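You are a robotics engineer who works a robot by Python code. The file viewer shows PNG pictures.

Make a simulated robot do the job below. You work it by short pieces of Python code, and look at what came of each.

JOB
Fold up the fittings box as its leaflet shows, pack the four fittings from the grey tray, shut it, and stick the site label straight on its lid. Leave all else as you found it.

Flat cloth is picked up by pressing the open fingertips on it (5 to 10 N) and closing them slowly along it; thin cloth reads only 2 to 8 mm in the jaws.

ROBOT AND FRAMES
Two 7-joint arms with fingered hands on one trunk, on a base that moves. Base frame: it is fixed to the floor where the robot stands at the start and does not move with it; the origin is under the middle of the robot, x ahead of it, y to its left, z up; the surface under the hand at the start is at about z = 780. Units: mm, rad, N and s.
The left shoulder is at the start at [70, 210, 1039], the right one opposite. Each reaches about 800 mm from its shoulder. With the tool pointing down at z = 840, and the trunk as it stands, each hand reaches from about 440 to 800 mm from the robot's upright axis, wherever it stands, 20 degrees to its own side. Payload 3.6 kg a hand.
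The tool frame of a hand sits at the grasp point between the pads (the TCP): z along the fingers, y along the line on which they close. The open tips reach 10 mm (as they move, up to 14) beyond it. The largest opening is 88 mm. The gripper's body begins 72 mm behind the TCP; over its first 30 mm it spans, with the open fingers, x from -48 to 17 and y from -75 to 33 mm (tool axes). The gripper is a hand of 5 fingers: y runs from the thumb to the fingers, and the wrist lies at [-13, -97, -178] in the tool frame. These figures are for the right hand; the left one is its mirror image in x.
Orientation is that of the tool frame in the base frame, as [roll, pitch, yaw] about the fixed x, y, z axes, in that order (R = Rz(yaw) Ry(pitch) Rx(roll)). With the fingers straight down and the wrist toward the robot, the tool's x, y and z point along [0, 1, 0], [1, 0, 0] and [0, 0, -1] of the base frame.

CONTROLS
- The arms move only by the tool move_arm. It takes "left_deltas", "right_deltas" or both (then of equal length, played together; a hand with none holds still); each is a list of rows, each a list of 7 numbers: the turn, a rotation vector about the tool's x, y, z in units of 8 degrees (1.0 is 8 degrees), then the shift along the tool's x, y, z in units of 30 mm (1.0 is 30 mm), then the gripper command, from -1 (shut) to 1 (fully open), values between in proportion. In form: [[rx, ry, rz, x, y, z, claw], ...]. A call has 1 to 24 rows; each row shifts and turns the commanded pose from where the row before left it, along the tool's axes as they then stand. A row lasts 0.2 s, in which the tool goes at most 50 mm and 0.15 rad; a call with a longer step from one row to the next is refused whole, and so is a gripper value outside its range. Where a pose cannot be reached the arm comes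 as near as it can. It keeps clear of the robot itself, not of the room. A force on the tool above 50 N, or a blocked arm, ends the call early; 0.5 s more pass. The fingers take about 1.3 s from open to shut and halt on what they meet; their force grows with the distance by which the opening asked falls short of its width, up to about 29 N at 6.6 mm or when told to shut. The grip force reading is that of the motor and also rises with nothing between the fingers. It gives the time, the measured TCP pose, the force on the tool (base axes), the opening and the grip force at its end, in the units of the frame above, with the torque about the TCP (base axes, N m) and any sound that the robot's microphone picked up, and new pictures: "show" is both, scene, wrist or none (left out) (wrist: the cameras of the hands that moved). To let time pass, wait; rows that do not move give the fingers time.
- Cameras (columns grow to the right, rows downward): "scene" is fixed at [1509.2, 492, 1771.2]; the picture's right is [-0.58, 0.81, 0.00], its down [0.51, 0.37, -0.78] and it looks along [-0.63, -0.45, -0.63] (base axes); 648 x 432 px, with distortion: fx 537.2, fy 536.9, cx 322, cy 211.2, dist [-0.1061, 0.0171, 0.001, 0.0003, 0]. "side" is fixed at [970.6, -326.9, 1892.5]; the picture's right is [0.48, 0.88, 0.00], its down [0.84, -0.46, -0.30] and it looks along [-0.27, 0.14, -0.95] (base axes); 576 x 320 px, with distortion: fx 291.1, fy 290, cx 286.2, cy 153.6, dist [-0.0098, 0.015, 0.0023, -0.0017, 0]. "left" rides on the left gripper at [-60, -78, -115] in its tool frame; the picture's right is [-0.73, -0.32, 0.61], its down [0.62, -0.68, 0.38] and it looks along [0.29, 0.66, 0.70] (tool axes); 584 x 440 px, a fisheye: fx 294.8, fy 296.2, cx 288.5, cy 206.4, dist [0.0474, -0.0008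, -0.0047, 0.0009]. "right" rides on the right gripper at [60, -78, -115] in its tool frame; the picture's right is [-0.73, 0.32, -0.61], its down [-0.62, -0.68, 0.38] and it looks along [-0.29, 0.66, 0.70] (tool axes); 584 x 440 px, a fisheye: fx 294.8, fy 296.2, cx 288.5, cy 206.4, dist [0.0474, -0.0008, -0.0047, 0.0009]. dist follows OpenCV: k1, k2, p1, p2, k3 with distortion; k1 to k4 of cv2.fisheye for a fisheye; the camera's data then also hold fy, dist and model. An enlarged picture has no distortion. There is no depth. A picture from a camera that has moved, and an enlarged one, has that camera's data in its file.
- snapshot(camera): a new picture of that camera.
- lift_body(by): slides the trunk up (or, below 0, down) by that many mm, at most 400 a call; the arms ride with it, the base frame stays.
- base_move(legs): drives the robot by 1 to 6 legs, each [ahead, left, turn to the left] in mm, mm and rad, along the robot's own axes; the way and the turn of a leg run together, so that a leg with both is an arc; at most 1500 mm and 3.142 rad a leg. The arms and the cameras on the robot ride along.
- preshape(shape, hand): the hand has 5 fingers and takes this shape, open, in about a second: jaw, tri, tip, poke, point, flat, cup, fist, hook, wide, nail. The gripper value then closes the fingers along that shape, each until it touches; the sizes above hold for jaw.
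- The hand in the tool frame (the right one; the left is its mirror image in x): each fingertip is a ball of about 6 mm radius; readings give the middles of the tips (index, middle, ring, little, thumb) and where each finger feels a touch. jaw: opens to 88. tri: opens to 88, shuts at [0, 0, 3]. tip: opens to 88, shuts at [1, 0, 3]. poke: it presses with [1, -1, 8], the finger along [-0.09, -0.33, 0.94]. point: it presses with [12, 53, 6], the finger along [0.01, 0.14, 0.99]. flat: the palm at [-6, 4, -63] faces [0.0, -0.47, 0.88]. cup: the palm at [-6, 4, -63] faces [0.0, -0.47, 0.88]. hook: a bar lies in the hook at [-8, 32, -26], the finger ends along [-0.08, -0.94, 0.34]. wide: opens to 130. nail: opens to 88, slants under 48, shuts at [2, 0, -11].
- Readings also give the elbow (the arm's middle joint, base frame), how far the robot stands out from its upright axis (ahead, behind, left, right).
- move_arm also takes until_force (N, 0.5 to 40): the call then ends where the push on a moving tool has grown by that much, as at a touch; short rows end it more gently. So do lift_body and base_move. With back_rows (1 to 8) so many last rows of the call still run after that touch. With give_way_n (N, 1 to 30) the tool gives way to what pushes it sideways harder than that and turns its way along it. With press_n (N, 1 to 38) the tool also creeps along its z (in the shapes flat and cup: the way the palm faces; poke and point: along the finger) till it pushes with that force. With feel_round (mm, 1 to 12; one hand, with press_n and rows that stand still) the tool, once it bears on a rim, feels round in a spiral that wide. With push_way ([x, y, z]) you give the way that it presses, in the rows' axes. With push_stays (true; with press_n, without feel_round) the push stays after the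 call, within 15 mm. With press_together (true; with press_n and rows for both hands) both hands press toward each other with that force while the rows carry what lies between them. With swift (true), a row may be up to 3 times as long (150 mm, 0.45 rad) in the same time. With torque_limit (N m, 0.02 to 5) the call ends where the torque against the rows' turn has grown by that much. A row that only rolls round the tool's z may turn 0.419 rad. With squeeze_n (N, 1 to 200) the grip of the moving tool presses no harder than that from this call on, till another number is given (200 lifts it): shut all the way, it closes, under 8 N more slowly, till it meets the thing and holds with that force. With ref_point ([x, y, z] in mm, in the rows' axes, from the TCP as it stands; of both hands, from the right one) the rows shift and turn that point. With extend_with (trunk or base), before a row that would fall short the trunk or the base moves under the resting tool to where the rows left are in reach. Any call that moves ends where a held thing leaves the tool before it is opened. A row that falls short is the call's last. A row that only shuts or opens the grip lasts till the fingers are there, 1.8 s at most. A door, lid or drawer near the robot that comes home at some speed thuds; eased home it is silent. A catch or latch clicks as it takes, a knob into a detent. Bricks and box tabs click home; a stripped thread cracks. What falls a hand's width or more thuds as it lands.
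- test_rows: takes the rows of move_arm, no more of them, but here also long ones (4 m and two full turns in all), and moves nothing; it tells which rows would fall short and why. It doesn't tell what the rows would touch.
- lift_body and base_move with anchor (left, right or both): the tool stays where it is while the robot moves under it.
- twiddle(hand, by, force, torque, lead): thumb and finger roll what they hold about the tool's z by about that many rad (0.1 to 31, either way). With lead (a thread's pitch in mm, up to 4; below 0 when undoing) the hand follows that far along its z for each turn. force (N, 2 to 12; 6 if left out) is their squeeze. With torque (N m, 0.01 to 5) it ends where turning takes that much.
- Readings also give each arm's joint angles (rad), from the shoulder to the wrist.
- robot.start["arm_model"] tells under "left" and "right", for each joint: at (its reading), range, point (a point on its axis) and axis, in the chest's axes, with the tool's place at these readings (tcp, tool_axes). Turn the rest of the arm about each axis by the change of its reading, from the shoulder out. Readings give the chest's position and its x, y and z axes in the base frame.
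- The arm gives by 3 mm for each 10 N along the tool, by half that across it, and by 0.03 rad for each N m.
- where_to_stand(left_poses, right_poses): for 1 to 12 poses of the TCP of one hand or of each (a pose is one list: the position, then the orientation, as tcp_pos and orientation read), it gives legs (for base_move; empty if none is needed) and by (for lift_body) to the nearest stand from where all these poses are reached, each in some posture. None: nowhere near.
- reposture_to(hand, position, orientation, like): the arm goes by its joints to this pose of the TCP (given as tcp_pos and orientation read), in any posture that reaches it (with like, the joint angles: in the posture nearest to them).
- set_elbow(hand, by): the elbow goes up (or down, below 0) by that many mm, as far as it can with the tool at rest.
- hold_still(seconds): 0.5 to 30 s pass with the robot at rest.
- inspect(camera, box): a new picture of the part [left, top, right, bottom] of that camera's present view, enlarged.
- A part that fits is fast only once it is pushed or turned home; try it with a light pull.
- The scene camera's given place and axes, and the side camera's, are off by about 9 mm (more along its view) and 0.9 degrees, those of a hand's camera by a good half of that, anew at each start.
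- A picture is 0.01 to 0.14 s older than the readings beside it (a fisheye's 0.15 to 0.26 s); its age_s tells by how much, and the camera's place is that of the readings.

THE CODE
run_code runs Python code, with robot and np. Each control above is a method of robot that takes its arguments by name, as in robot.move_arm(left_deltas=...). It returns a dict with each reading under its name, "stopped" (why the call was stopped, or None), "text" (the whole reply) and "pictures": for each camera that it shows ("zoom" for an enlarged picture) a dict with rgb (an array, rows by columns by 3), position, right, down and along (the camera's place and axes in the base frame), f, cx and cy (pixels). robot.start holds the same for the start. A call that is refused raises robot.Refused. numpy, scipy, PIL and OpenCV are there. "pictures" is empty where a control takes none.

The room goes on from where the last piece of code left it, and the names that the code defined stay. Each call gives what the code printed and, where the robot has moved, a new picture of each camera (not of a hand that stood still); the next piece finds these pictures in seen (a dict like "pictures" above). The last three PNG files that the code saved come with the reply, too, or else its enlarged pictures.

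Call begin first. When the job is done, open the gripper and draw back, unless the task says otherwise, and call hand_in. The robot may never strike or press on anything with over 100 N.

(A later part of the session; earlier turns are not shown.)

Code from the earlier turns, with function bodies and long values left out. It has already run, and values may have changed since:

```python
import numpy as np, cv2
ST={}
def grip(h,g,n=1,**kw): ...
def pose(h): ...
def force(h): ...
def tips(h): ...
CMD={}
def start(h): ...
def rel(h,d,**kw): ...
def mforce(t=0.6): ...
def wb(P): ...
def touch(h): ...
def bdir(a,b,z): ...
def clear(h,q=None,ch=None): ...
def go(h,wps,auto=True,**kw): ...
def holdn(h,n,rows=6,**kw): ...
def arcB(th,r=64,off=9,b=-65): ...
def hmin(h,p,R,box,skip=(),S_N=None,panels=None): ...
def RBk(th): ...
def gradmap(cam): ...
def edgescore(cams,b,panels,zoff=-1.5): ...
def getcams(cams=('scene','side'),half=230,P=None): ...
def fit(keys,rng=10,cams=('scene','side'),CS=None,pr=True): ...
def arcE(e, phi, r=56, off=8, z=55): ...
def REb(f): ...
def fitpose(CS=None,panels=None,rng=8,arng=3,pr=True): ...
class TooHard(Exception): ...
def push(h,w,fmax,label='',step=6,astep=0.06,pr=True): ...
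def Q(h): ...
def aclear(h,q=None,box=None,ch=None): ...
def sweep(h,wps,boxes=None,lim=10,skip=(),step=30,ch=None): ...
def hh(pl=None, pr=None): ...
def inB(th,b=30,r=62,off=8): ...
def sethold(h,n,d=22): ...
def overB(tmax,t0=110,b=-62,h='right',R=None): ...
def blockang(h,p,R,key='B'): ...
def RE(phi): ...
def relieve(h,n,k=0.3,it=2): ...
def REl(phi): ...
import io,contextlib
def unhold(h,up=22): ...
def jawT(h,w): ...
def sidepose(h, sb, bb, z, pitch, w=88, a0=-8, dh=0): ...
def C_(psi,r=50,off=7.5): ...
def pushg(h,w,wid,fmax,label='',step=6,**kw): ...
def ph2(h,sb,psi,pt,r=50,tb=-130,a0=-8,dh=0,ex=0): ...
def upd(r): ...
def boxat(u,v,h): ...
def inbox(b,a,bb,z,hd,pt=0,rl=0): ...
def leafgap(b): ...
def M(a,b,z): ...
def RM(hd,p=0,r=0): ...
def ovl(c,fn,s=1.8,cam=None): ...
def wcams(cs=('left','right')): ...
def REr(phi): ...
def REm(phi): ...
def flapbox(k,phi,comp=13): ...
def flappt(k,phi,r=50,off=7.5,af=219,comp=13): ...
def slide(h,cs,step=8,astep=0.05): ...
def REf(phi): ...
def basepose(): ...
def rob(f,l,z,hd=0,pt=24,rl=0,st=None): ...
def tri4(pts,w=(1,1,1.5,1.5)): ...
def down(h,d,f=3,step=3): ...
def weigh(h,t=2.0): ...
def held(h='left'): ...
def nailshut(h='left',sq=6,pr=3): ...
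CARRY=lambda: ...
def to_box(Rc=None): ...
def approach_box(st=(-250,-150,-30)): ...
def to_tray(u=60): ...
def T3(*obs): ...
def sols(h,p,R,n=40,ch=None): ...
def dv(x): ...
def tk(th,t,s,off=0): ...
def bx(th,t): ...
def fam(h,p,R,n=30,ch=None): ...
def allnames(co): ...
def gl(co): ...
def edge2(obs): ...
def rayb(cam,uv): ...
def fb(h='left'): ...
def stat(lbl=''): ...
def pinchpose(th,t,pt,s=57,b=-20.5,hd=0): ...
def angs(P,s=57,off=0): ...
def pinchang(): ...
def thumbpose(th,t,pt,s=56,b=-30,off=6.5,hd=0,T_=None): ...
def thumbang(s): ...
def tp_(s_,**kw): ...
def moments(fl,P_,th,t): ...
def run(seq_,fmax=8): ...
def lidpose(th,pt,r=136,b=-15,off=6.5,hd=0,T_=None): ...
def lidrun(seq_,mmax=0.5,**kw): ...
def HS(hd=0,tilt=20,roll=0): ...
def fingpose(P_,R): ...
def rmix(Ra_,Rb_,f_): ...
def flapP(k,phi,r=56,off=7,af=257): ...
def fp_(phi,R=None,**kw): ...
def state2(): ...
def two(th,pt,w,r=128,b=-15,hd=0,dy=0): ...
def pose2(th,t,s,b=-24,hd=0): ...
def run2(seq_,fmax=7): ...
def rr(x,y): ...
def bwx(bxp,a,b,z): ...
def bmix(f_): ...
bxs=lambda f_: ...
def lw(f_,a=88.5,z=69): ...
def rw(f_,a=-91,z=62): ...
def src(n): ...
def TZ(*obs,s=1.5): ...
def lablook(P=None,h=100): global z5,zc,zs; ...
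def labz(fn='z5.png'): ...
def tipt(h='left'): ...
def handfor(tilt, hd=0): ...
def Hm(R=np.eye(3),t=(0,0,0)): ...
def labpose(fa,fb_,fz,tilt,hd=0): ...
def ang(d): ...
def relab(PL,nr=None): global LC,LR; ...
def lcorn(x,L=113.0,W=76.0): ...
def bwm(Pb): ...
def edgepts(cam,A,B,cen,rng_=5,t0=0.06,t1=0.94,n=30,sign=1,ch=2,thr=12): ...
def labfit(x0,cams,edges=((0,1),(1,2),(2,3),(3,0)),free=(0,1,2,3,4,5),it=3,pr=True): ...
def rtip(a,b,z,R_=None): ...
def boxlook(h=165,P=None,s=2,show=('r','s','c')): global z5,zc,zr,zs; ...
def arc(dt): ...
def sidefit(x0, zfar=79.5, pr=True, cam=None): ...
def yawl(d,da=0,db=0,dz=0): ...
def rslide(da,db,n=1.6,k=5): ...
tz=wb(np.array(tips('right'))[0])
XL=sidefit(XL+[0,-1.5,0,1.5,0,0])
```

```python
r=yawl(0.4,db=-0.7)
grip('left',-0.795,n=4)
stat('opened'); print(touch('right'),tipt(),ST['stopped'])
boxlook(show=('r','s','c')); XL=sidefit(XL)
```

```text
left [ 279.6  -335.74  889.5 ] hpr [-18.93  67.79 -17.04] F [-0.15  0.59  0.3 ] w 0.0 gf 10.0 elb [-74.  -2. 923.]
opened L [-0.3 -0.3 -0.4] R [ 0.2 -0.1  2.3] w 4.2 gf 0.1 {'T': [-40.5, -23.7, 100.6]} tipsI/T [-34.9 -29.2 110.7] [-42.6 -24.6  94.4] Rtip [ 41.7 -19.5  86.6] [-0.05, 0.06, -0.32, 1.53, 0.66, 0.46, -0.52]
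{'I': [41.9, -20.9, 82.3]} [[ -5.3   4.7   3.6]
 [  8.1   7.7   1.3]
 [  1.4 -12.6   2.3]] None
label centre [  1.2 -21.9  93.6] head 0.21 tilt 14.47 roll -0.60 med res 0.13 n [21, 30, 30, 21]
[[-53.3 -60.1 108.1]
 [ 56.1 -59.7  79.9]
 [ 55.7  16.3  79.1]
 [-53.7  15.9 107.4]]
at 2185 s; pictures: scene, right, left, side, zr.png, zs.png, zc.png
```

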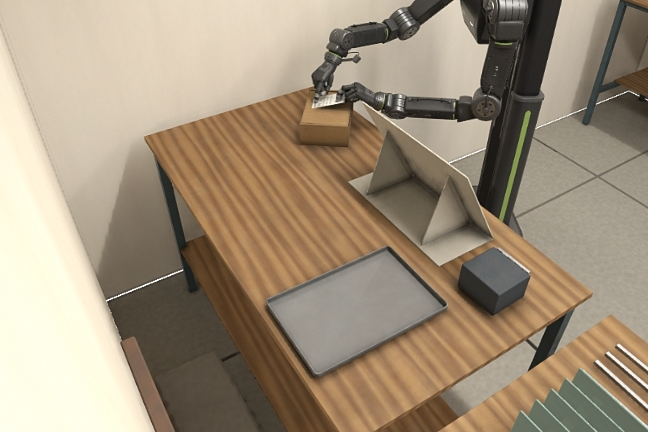

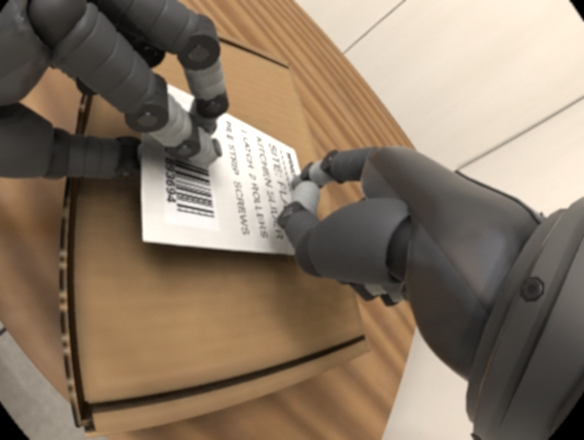

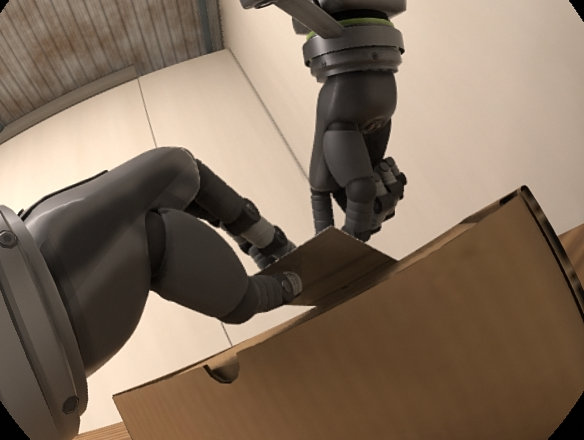

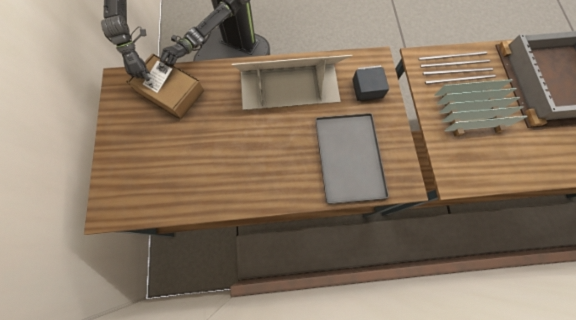

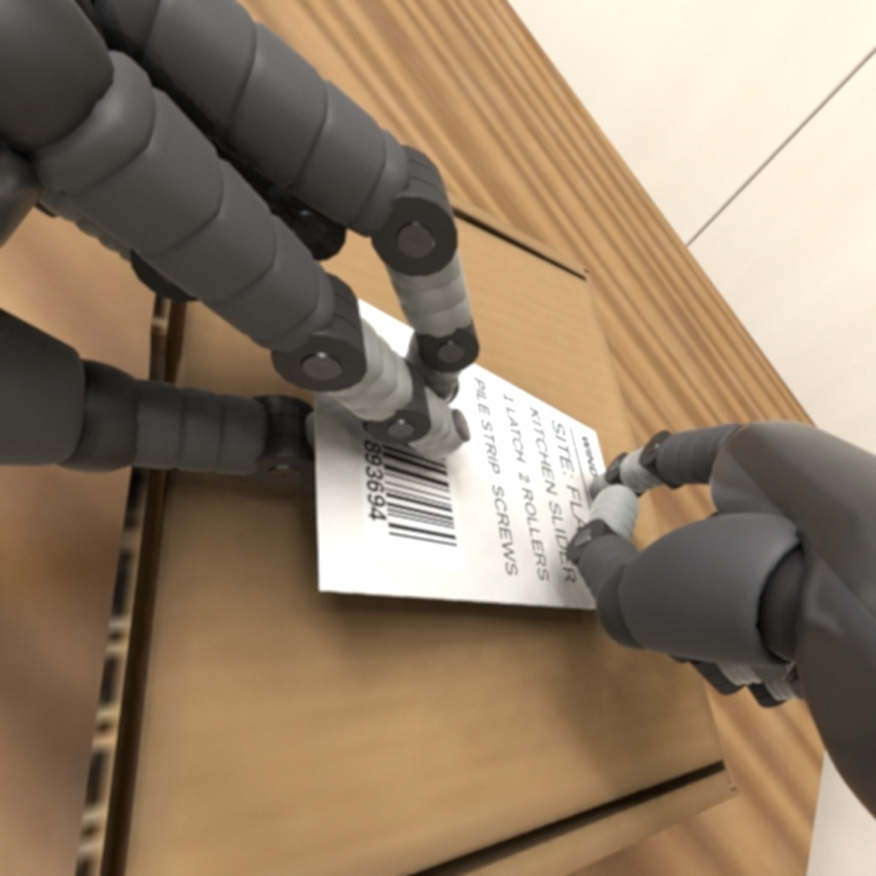

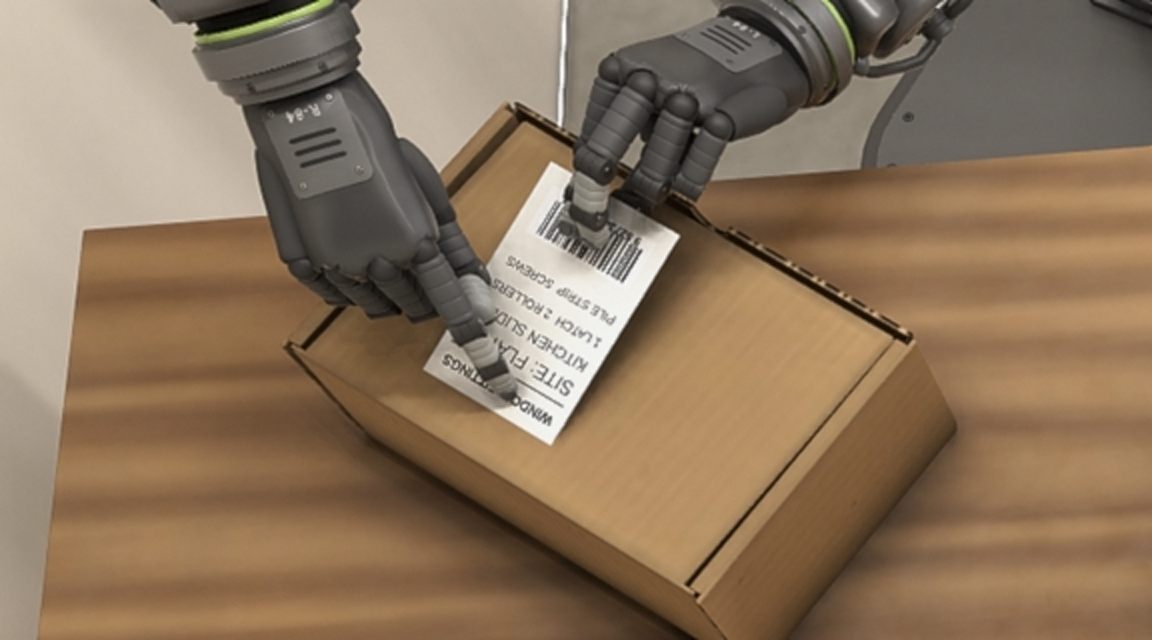

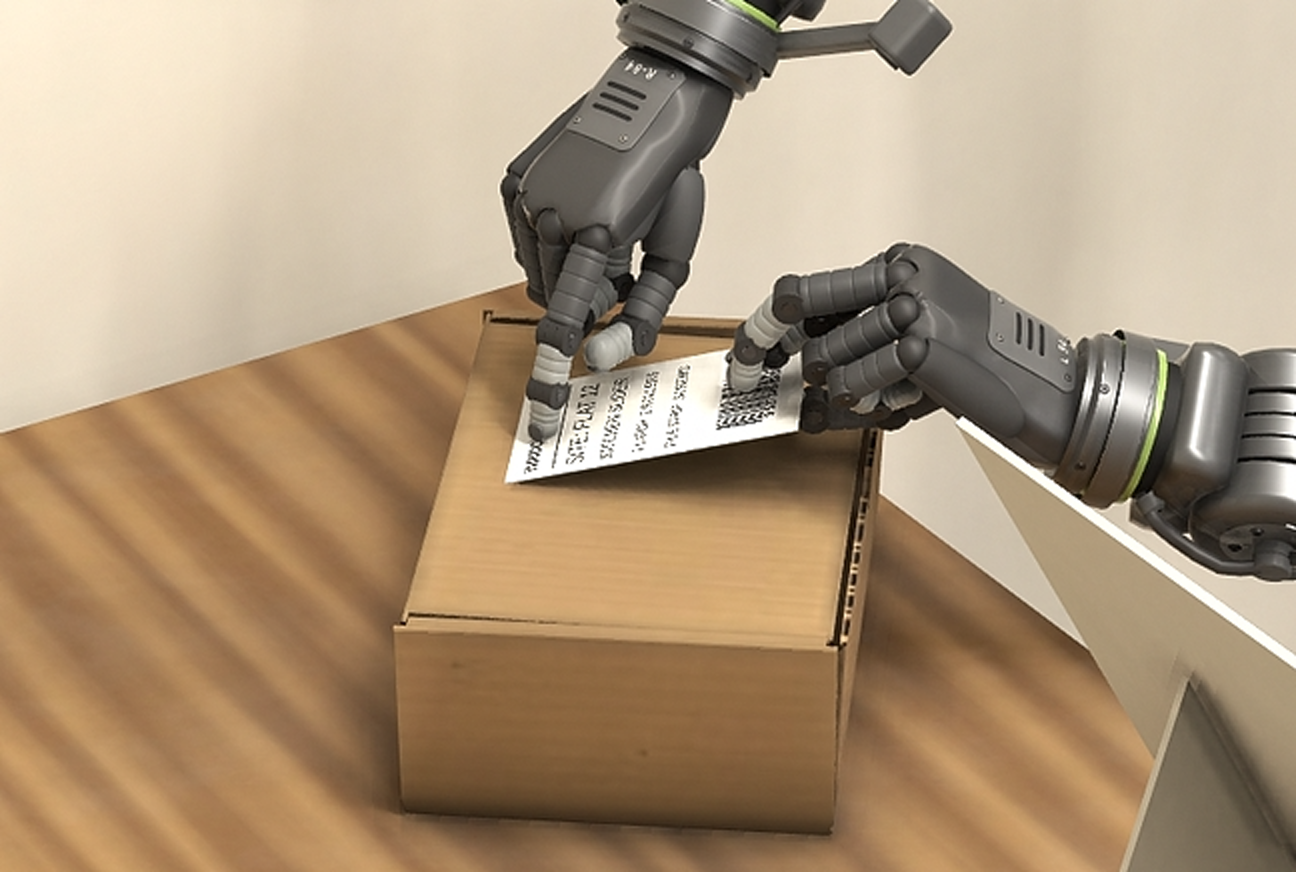

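```python
r=rel('left',bdir(-8,0,-4),step=0.8,auto=False,until_force=1.8)
print(ST['stopped']); stat('back8'); print(touch('right'))
boxlook(show=('r','s','c')); XL=sidefit(XL+[-0.3,0,0,0,-2.5,0])
```

```text
left [ 272.43 -333.31  885.2 ] hpr [-19.08  67.86 -16.93] F [-0.25 -0.44 -0.4 ] w 3.3 gf 0.1 elb [-76.   4. 921.]
None
back8 L [ 0.1  0.1 -0.3] R [ 0.2 -0.1  1.3] w 3.3 gf 0.2 {} tipsI/T [-41.8 -31.3 107.3] [-49.4 -26.4  90.2] Rtip [ 42.6 -20.5  84.4] [-0.07, 0.07, -0.32, 1.55, 0.65, 0.47, -0.52]
{'I': [40.9, -20.8, 80.1]}
label centre [  0.6 -21.7  90.5] head 0.07 tilt 11.19 roll -0.56 med res 0.10 n [21, 30, 30, 17]
[[-54.7 -59.7 101.8]
 [ 56.1 -59.6  79.9]
 [ 55.9  16.4  79.1]
 [-55.   16.3 101.1]]
at 2189 s; pictures: scene, right, left, side, zr.png, zs.png, zc.png
```

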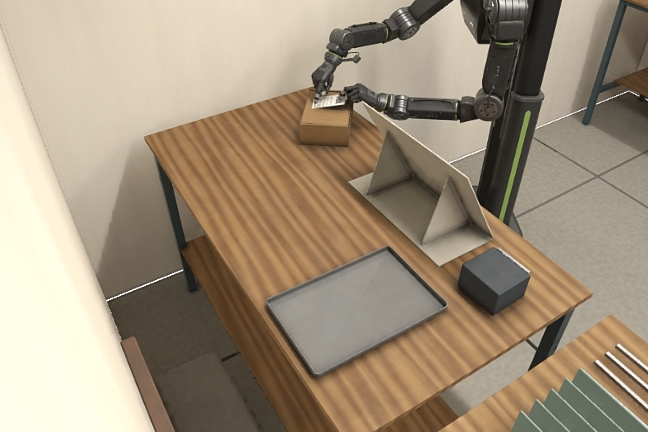

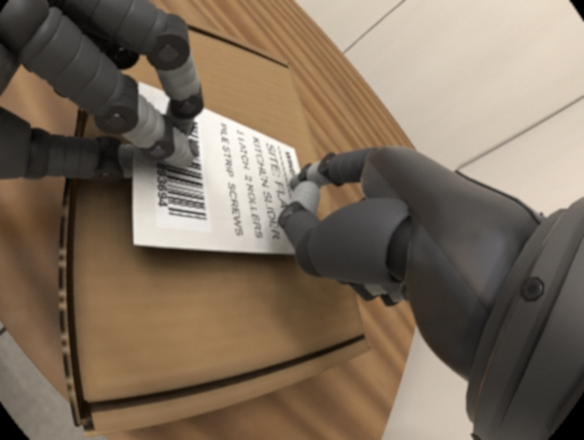

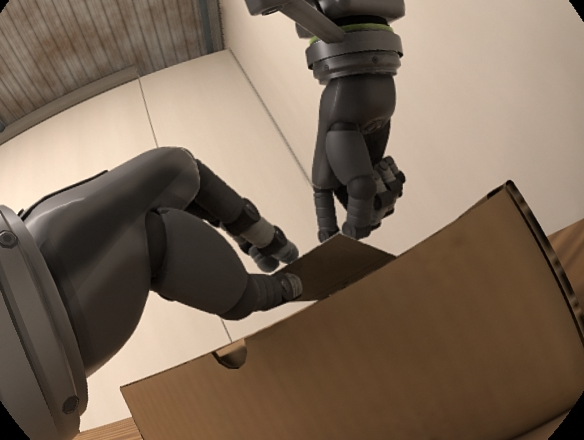

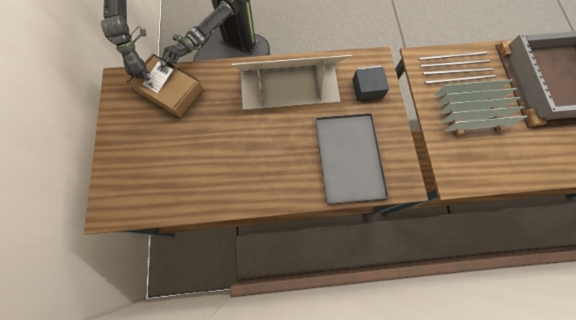

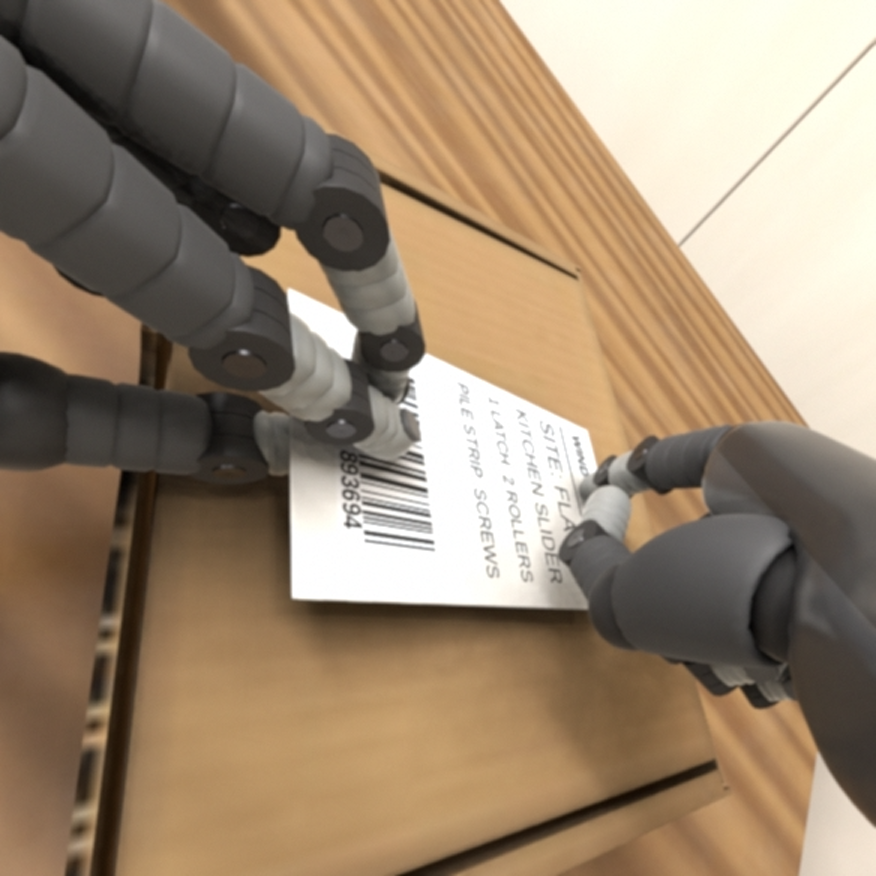

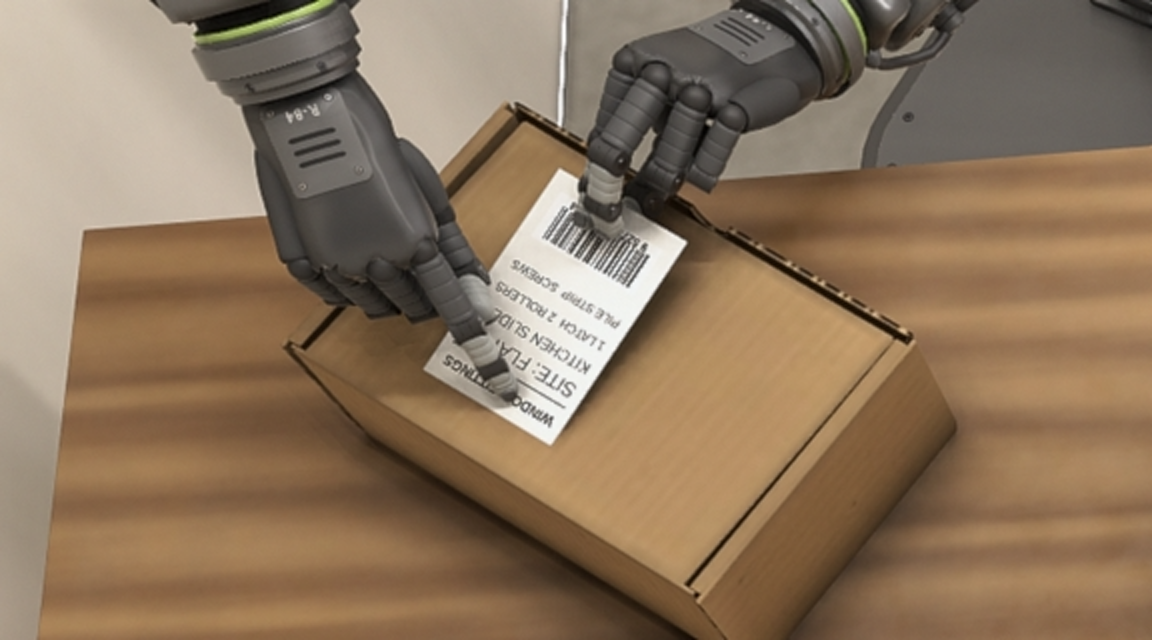

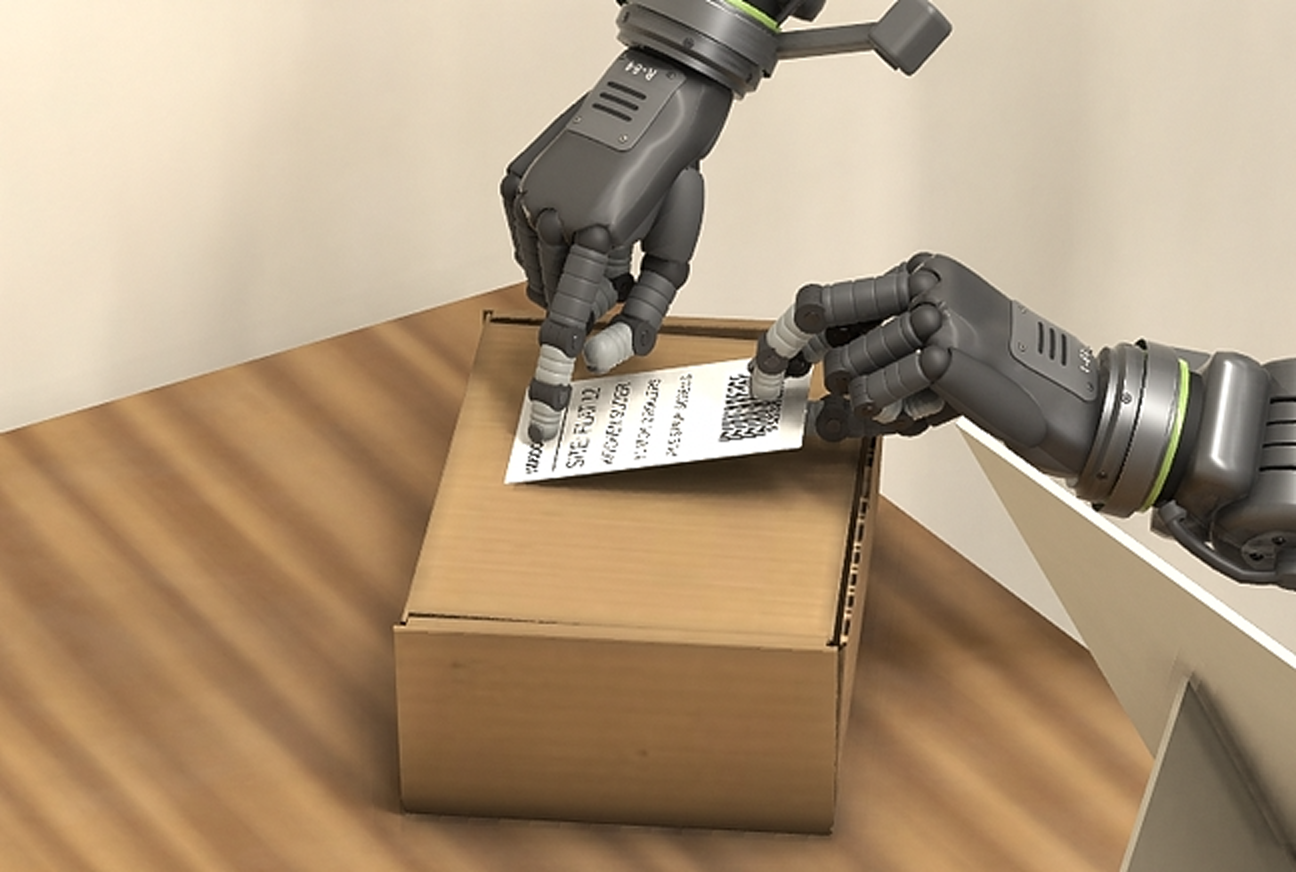

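```python
r=rel('left',bdir(-17,0,0.5),step=0.8,auto=False,until_force=1.8)
print(ST['stopped']); stat('out'); print(touch('right'))
boxlook(show=('r','s','c')); XL=sidefit([-0.5,-21.7,78,0.1,-1.3,0])
```

```text
left [ 259.95 -321.74  885.3 ] hpr [-19.03  67.73 -17.  ] F [-0.97  0.23 -0.6 ] w 6.8 gf 0.0 elb [-89.  17. 920.]
None
out L [ 0.5 -0.2 -0. ] R [-0.2  0.2  0.1] w 8.8 gf 0.0 {} tipsI/T [-58.1 -31.2 111.6] [-66.7 -26.2  91.2] Rtip [ 41.8 -21.   84.1] [-0.13, 0.08, -0.32, 1.6, 0.65, 0.48, -0.52]
{'I': [41.8, -21.8, 78.8]}
label centre [ -1.3 -22.9  79.3] head 0.54 tilt -0.23 roll -0.12 med res 0.13 n [23, 30, 30, 30]
[[-57.4 -61.4  79.1]
 [ 55.5 -60.3  79.6]
 [ 54.8  15.7  79.4]
 [-58.2  14.6  79. ]]
at 2195 s; pictures: scene, left, side, zr.png, zs.png, zc.png
```

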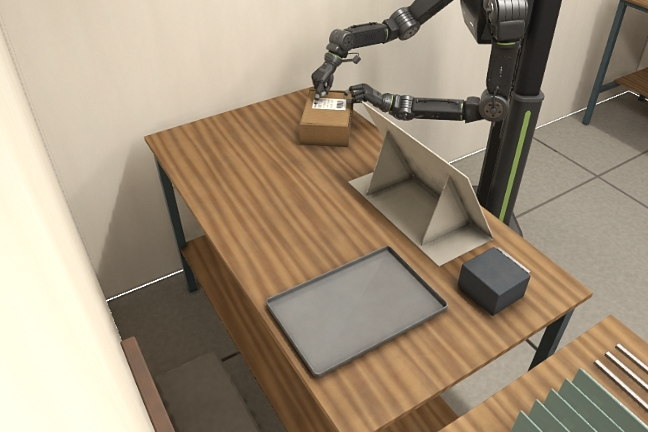

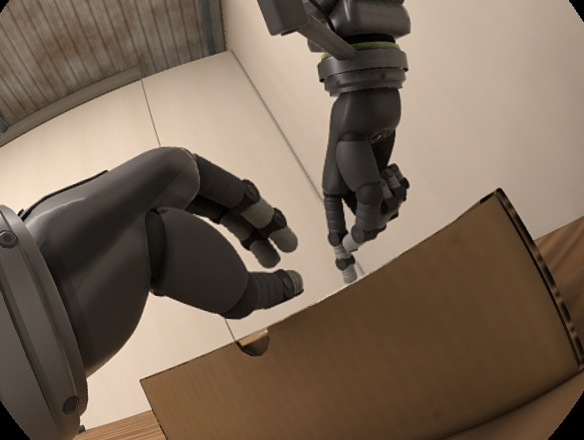

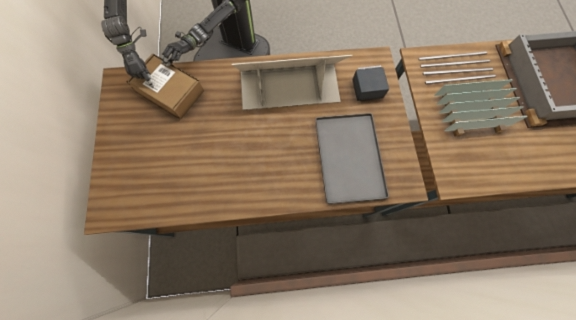

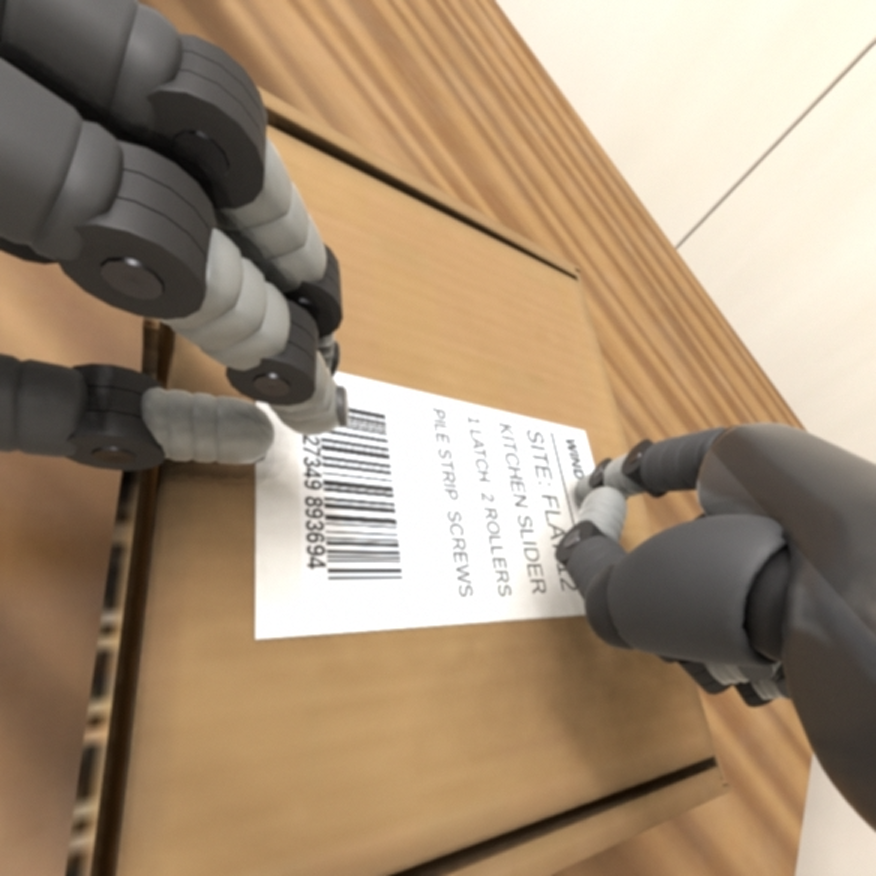

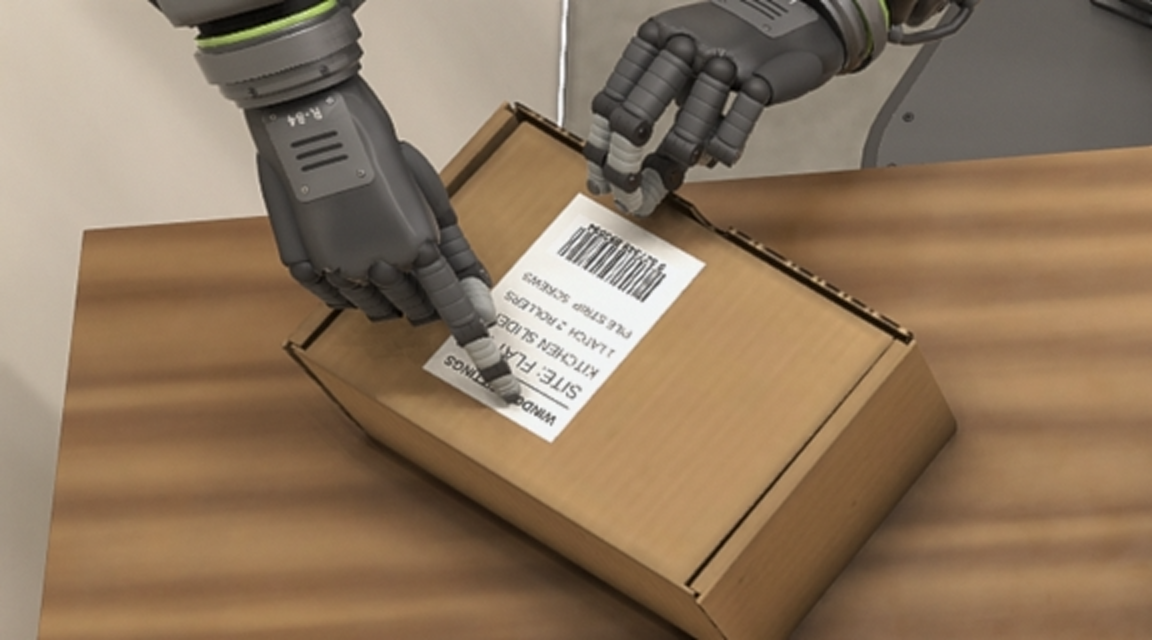

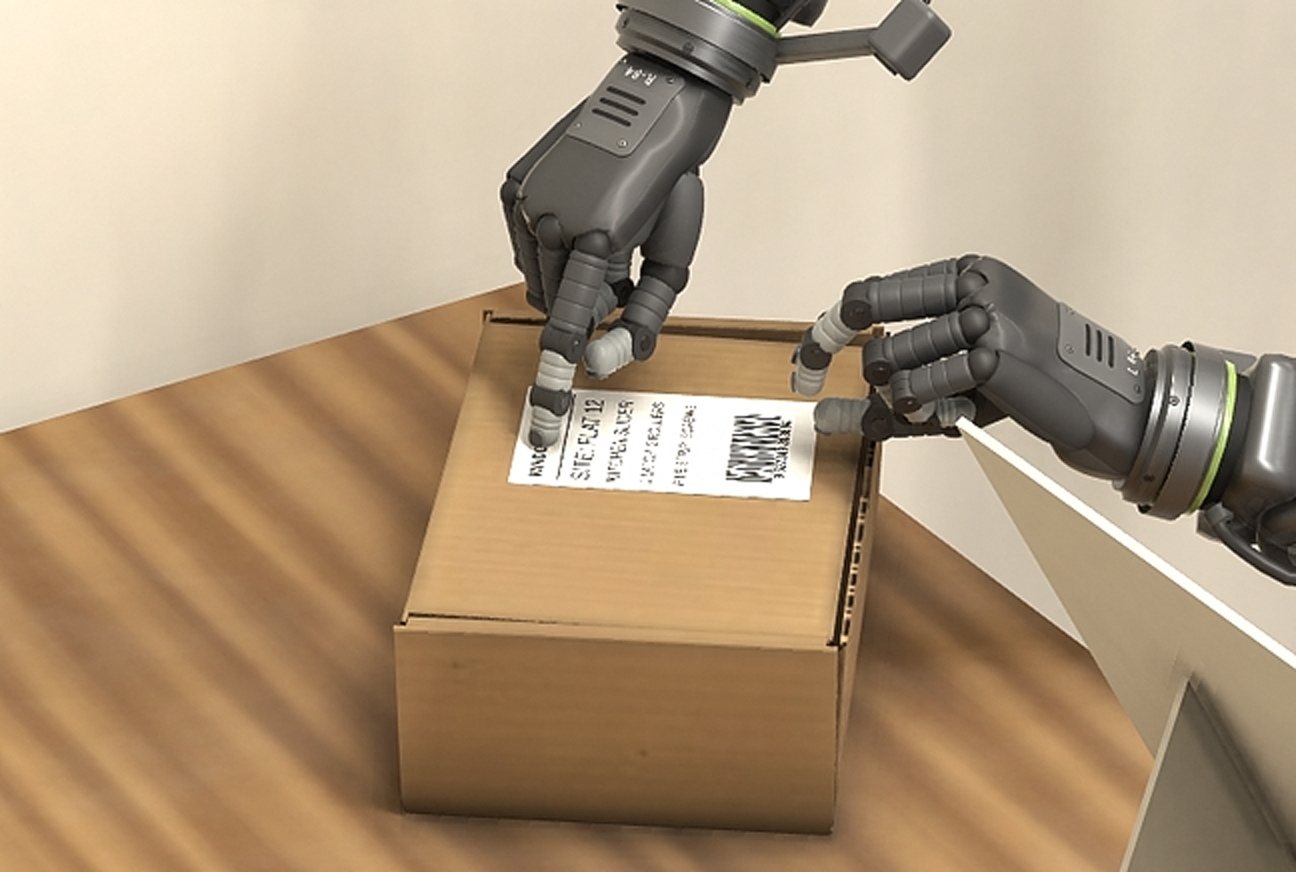

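```python
p0,Rh=start('left')
r=go('left',[(p0+bdir(-12,0,14),Rh),(p0+bdir(-70,15,35),Rh),(p0+bdir(-120,60,45),Rh)],auto=False,step=14)
print(hh(),clear('left'))
CMD['right']=pose('right')
holdn('right',4.0,rows=5)
stat('press'); print(touch('right'))
boxlook(show=('s','c')); XL=sidefit(XL)
```

```text
left [ 199.42 -202.17  928.9 ] hpr [-18.97  67.77 -17.19] F [ 0.07 -0.41  0.  ] w 9.3 gf 0.1 elb [-161.  123.  963.]
(138, 'Id', 'cam') {'leaf': 172, 'wall': 504, 'table': 120}
right [ 299.5  -408.02  861.5 ] hpr [14.67  2.33  0.06] F [-0.41 -0.07  4.3 ] w 0.0 gf 0.0 elb [ -93. -472. 1031.]
press L [0.5 0.  0.1] R [0.9 0.1 3.3] w 9.3 gf 0.0 {} tipsI/T [-178.1   27.   156.4] [-187.1   32.2  134.8] Rtip [ 42.4 -21.1  81.1] [-0.54, 0.26, -0.18, 2.06, 0.69, 0.43, -0.47]
{'I': [44.0, -20.9, 77.1]}
label centre [ -1.3 -22.8  79.2] head 0.49 tilt -0.27 roll -0.12 med res 0.14 n [23, 30, 30, 30]
[[-57.5 -61.3  79. ]
 [ 55.5 -60.3  79.6]
 [ 54.9  15.7  79.4]
 [-58.1  14.7  78.9]]
at 2200 s; pictures: scene, left, side, zs.png, zc.png
```

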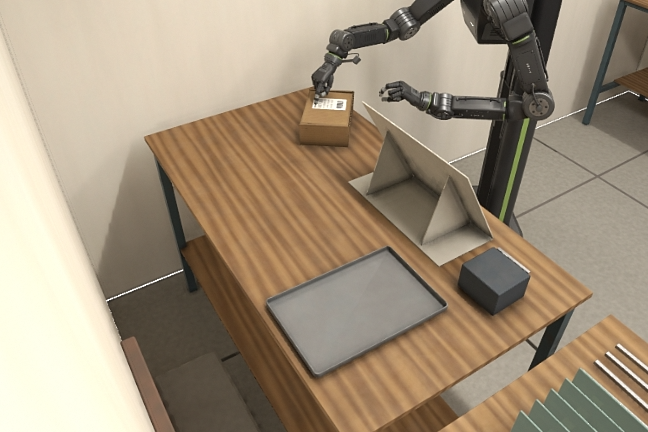

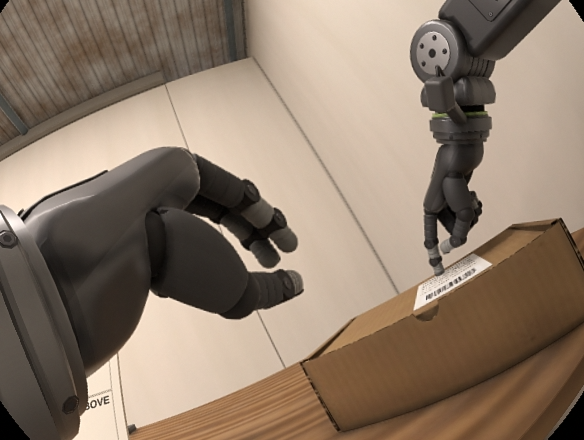

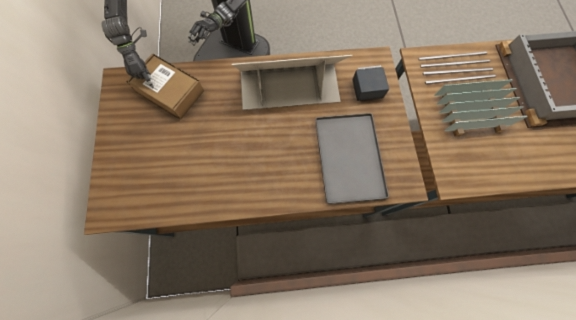

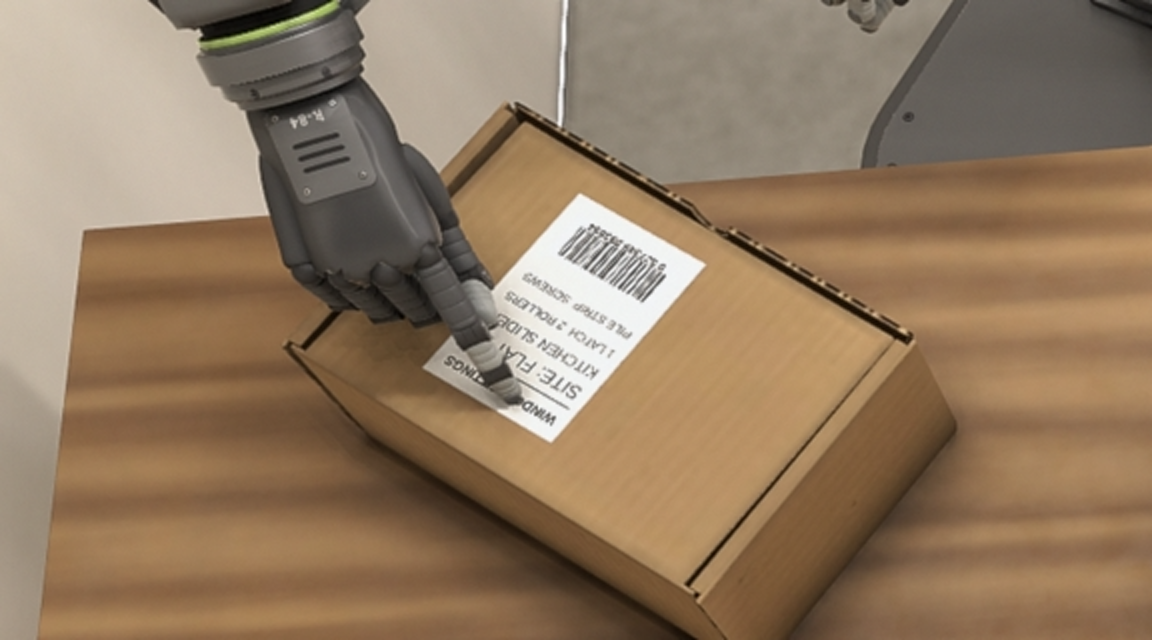

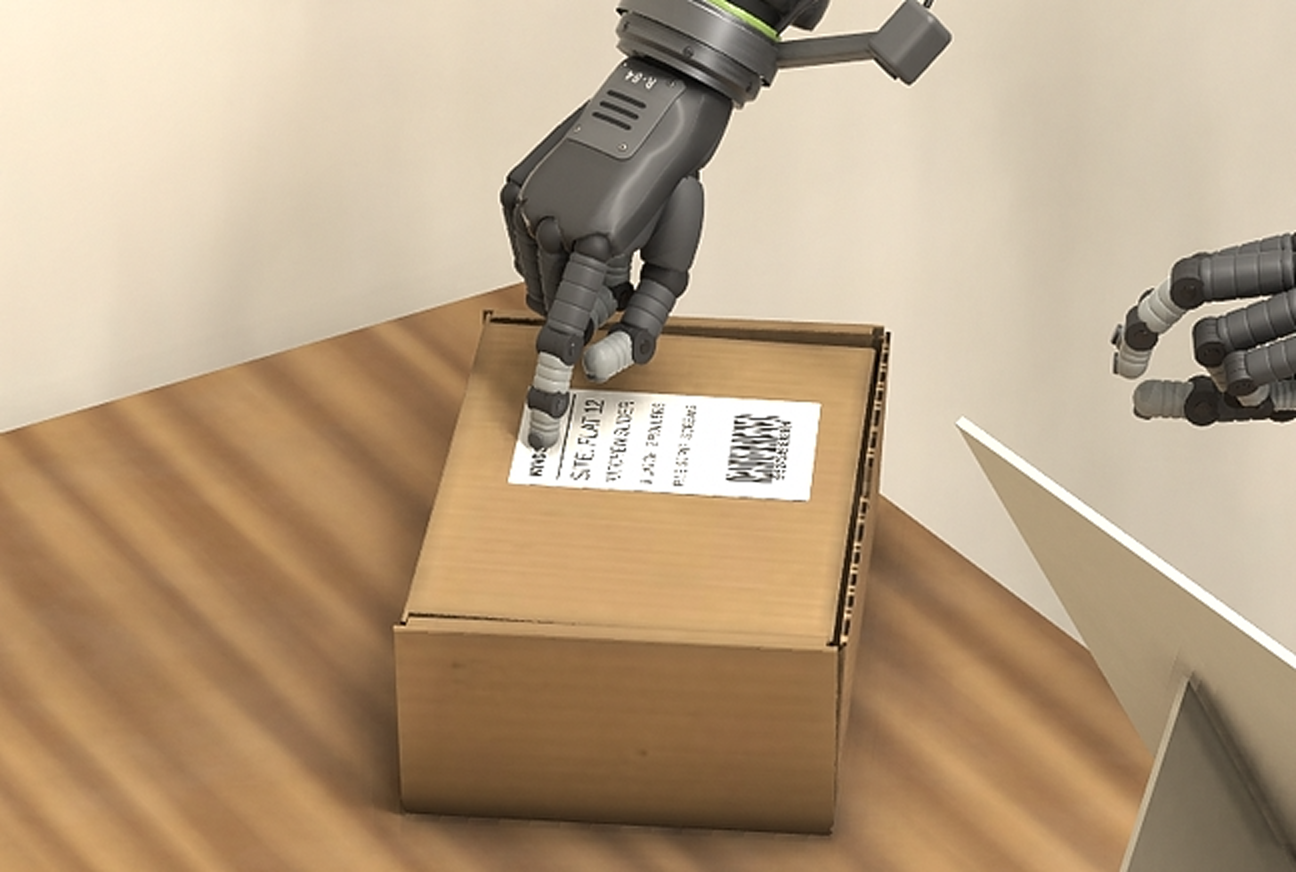

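```python
def dab(a,b,n=5.0,zl=None):
    zl=77.0+0.03*a if zl is None else zl
    CMD['right']=pose('right')
    tz=wb(np.array(tips('right'))[0])
    with contextlib.redirect_stdout(io.StringIO()):
        go('right',[rtip(tz[0],tz[1],max(tz[2]+9,91)),rtip(a,b,zl+14),rtip(a,b,zl+9)],auto=False,margin=80,step=12,quiet=True)
        rel('right',(0,0,-9),step=1.5,until_force=2.0,quiet=True,auto=False,margin=80)
        z1=wb(np.array(tips('right'))[0])[2]
        CMD['right']=pose('right'); holdn('right',n,rows=5)
        f_=mforce(0.6)['right']
    print('dab',(a,b),'first touch z %.1f'%z1,'tip',wb(np.array(tips('right'))[0]).round(1),'F',f_.round(1),touch('right'),'wall',clear('right')['wall'],ST['stopped'])
for a,b in [(14,-23),(-2,-23),(-18,-23),(-45,-23)]: dab(a,b)
boxlook(show=('s','c')); XL=sidefit(XL)
```

```text
dab (14, -23) first touch z 81.9 tip [ 14.2 -22.3  80.3] F [-0.2  0.1  4.6] {'I': [15.0, -22.2, 76.2]} wall 174 None
dab (-2, -23) first touch z 80.2 tip [ -2.2 -22.4  79.8] F [-0.8 -0.8  4.8] {'I': [0.6, -20.0, 76.0]} wall 173 None
dab (-18, -23) first touch z 80.2 tip [-16.9 -22.2  80.2] F [-1.7 -1.   5.8] {'I': [-16.4, -21.0, 76.2]} wall 166 None
dab (-45, -23) first touch z 79.5 tip [-44.6 -22.1  79.3] F [-0.7 -0.   4.2] {'I': [-42.0, -20.6, 74.9]} wall 156 None
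label centre [ -1.4 -22.8  79.1] head 0.22 tilt -0.38 roll -0.24 med res 0.13 n [30, 30, 30, 23]
[[-57.7 -61.   78.9]
 [ 55.3 -60.6  79.7]
 [ 55.   15.4  79.3]
 [-58.   15.   78.6]]
at 2220 s; pictures: scene, right, side, zs.png, zc.png
```

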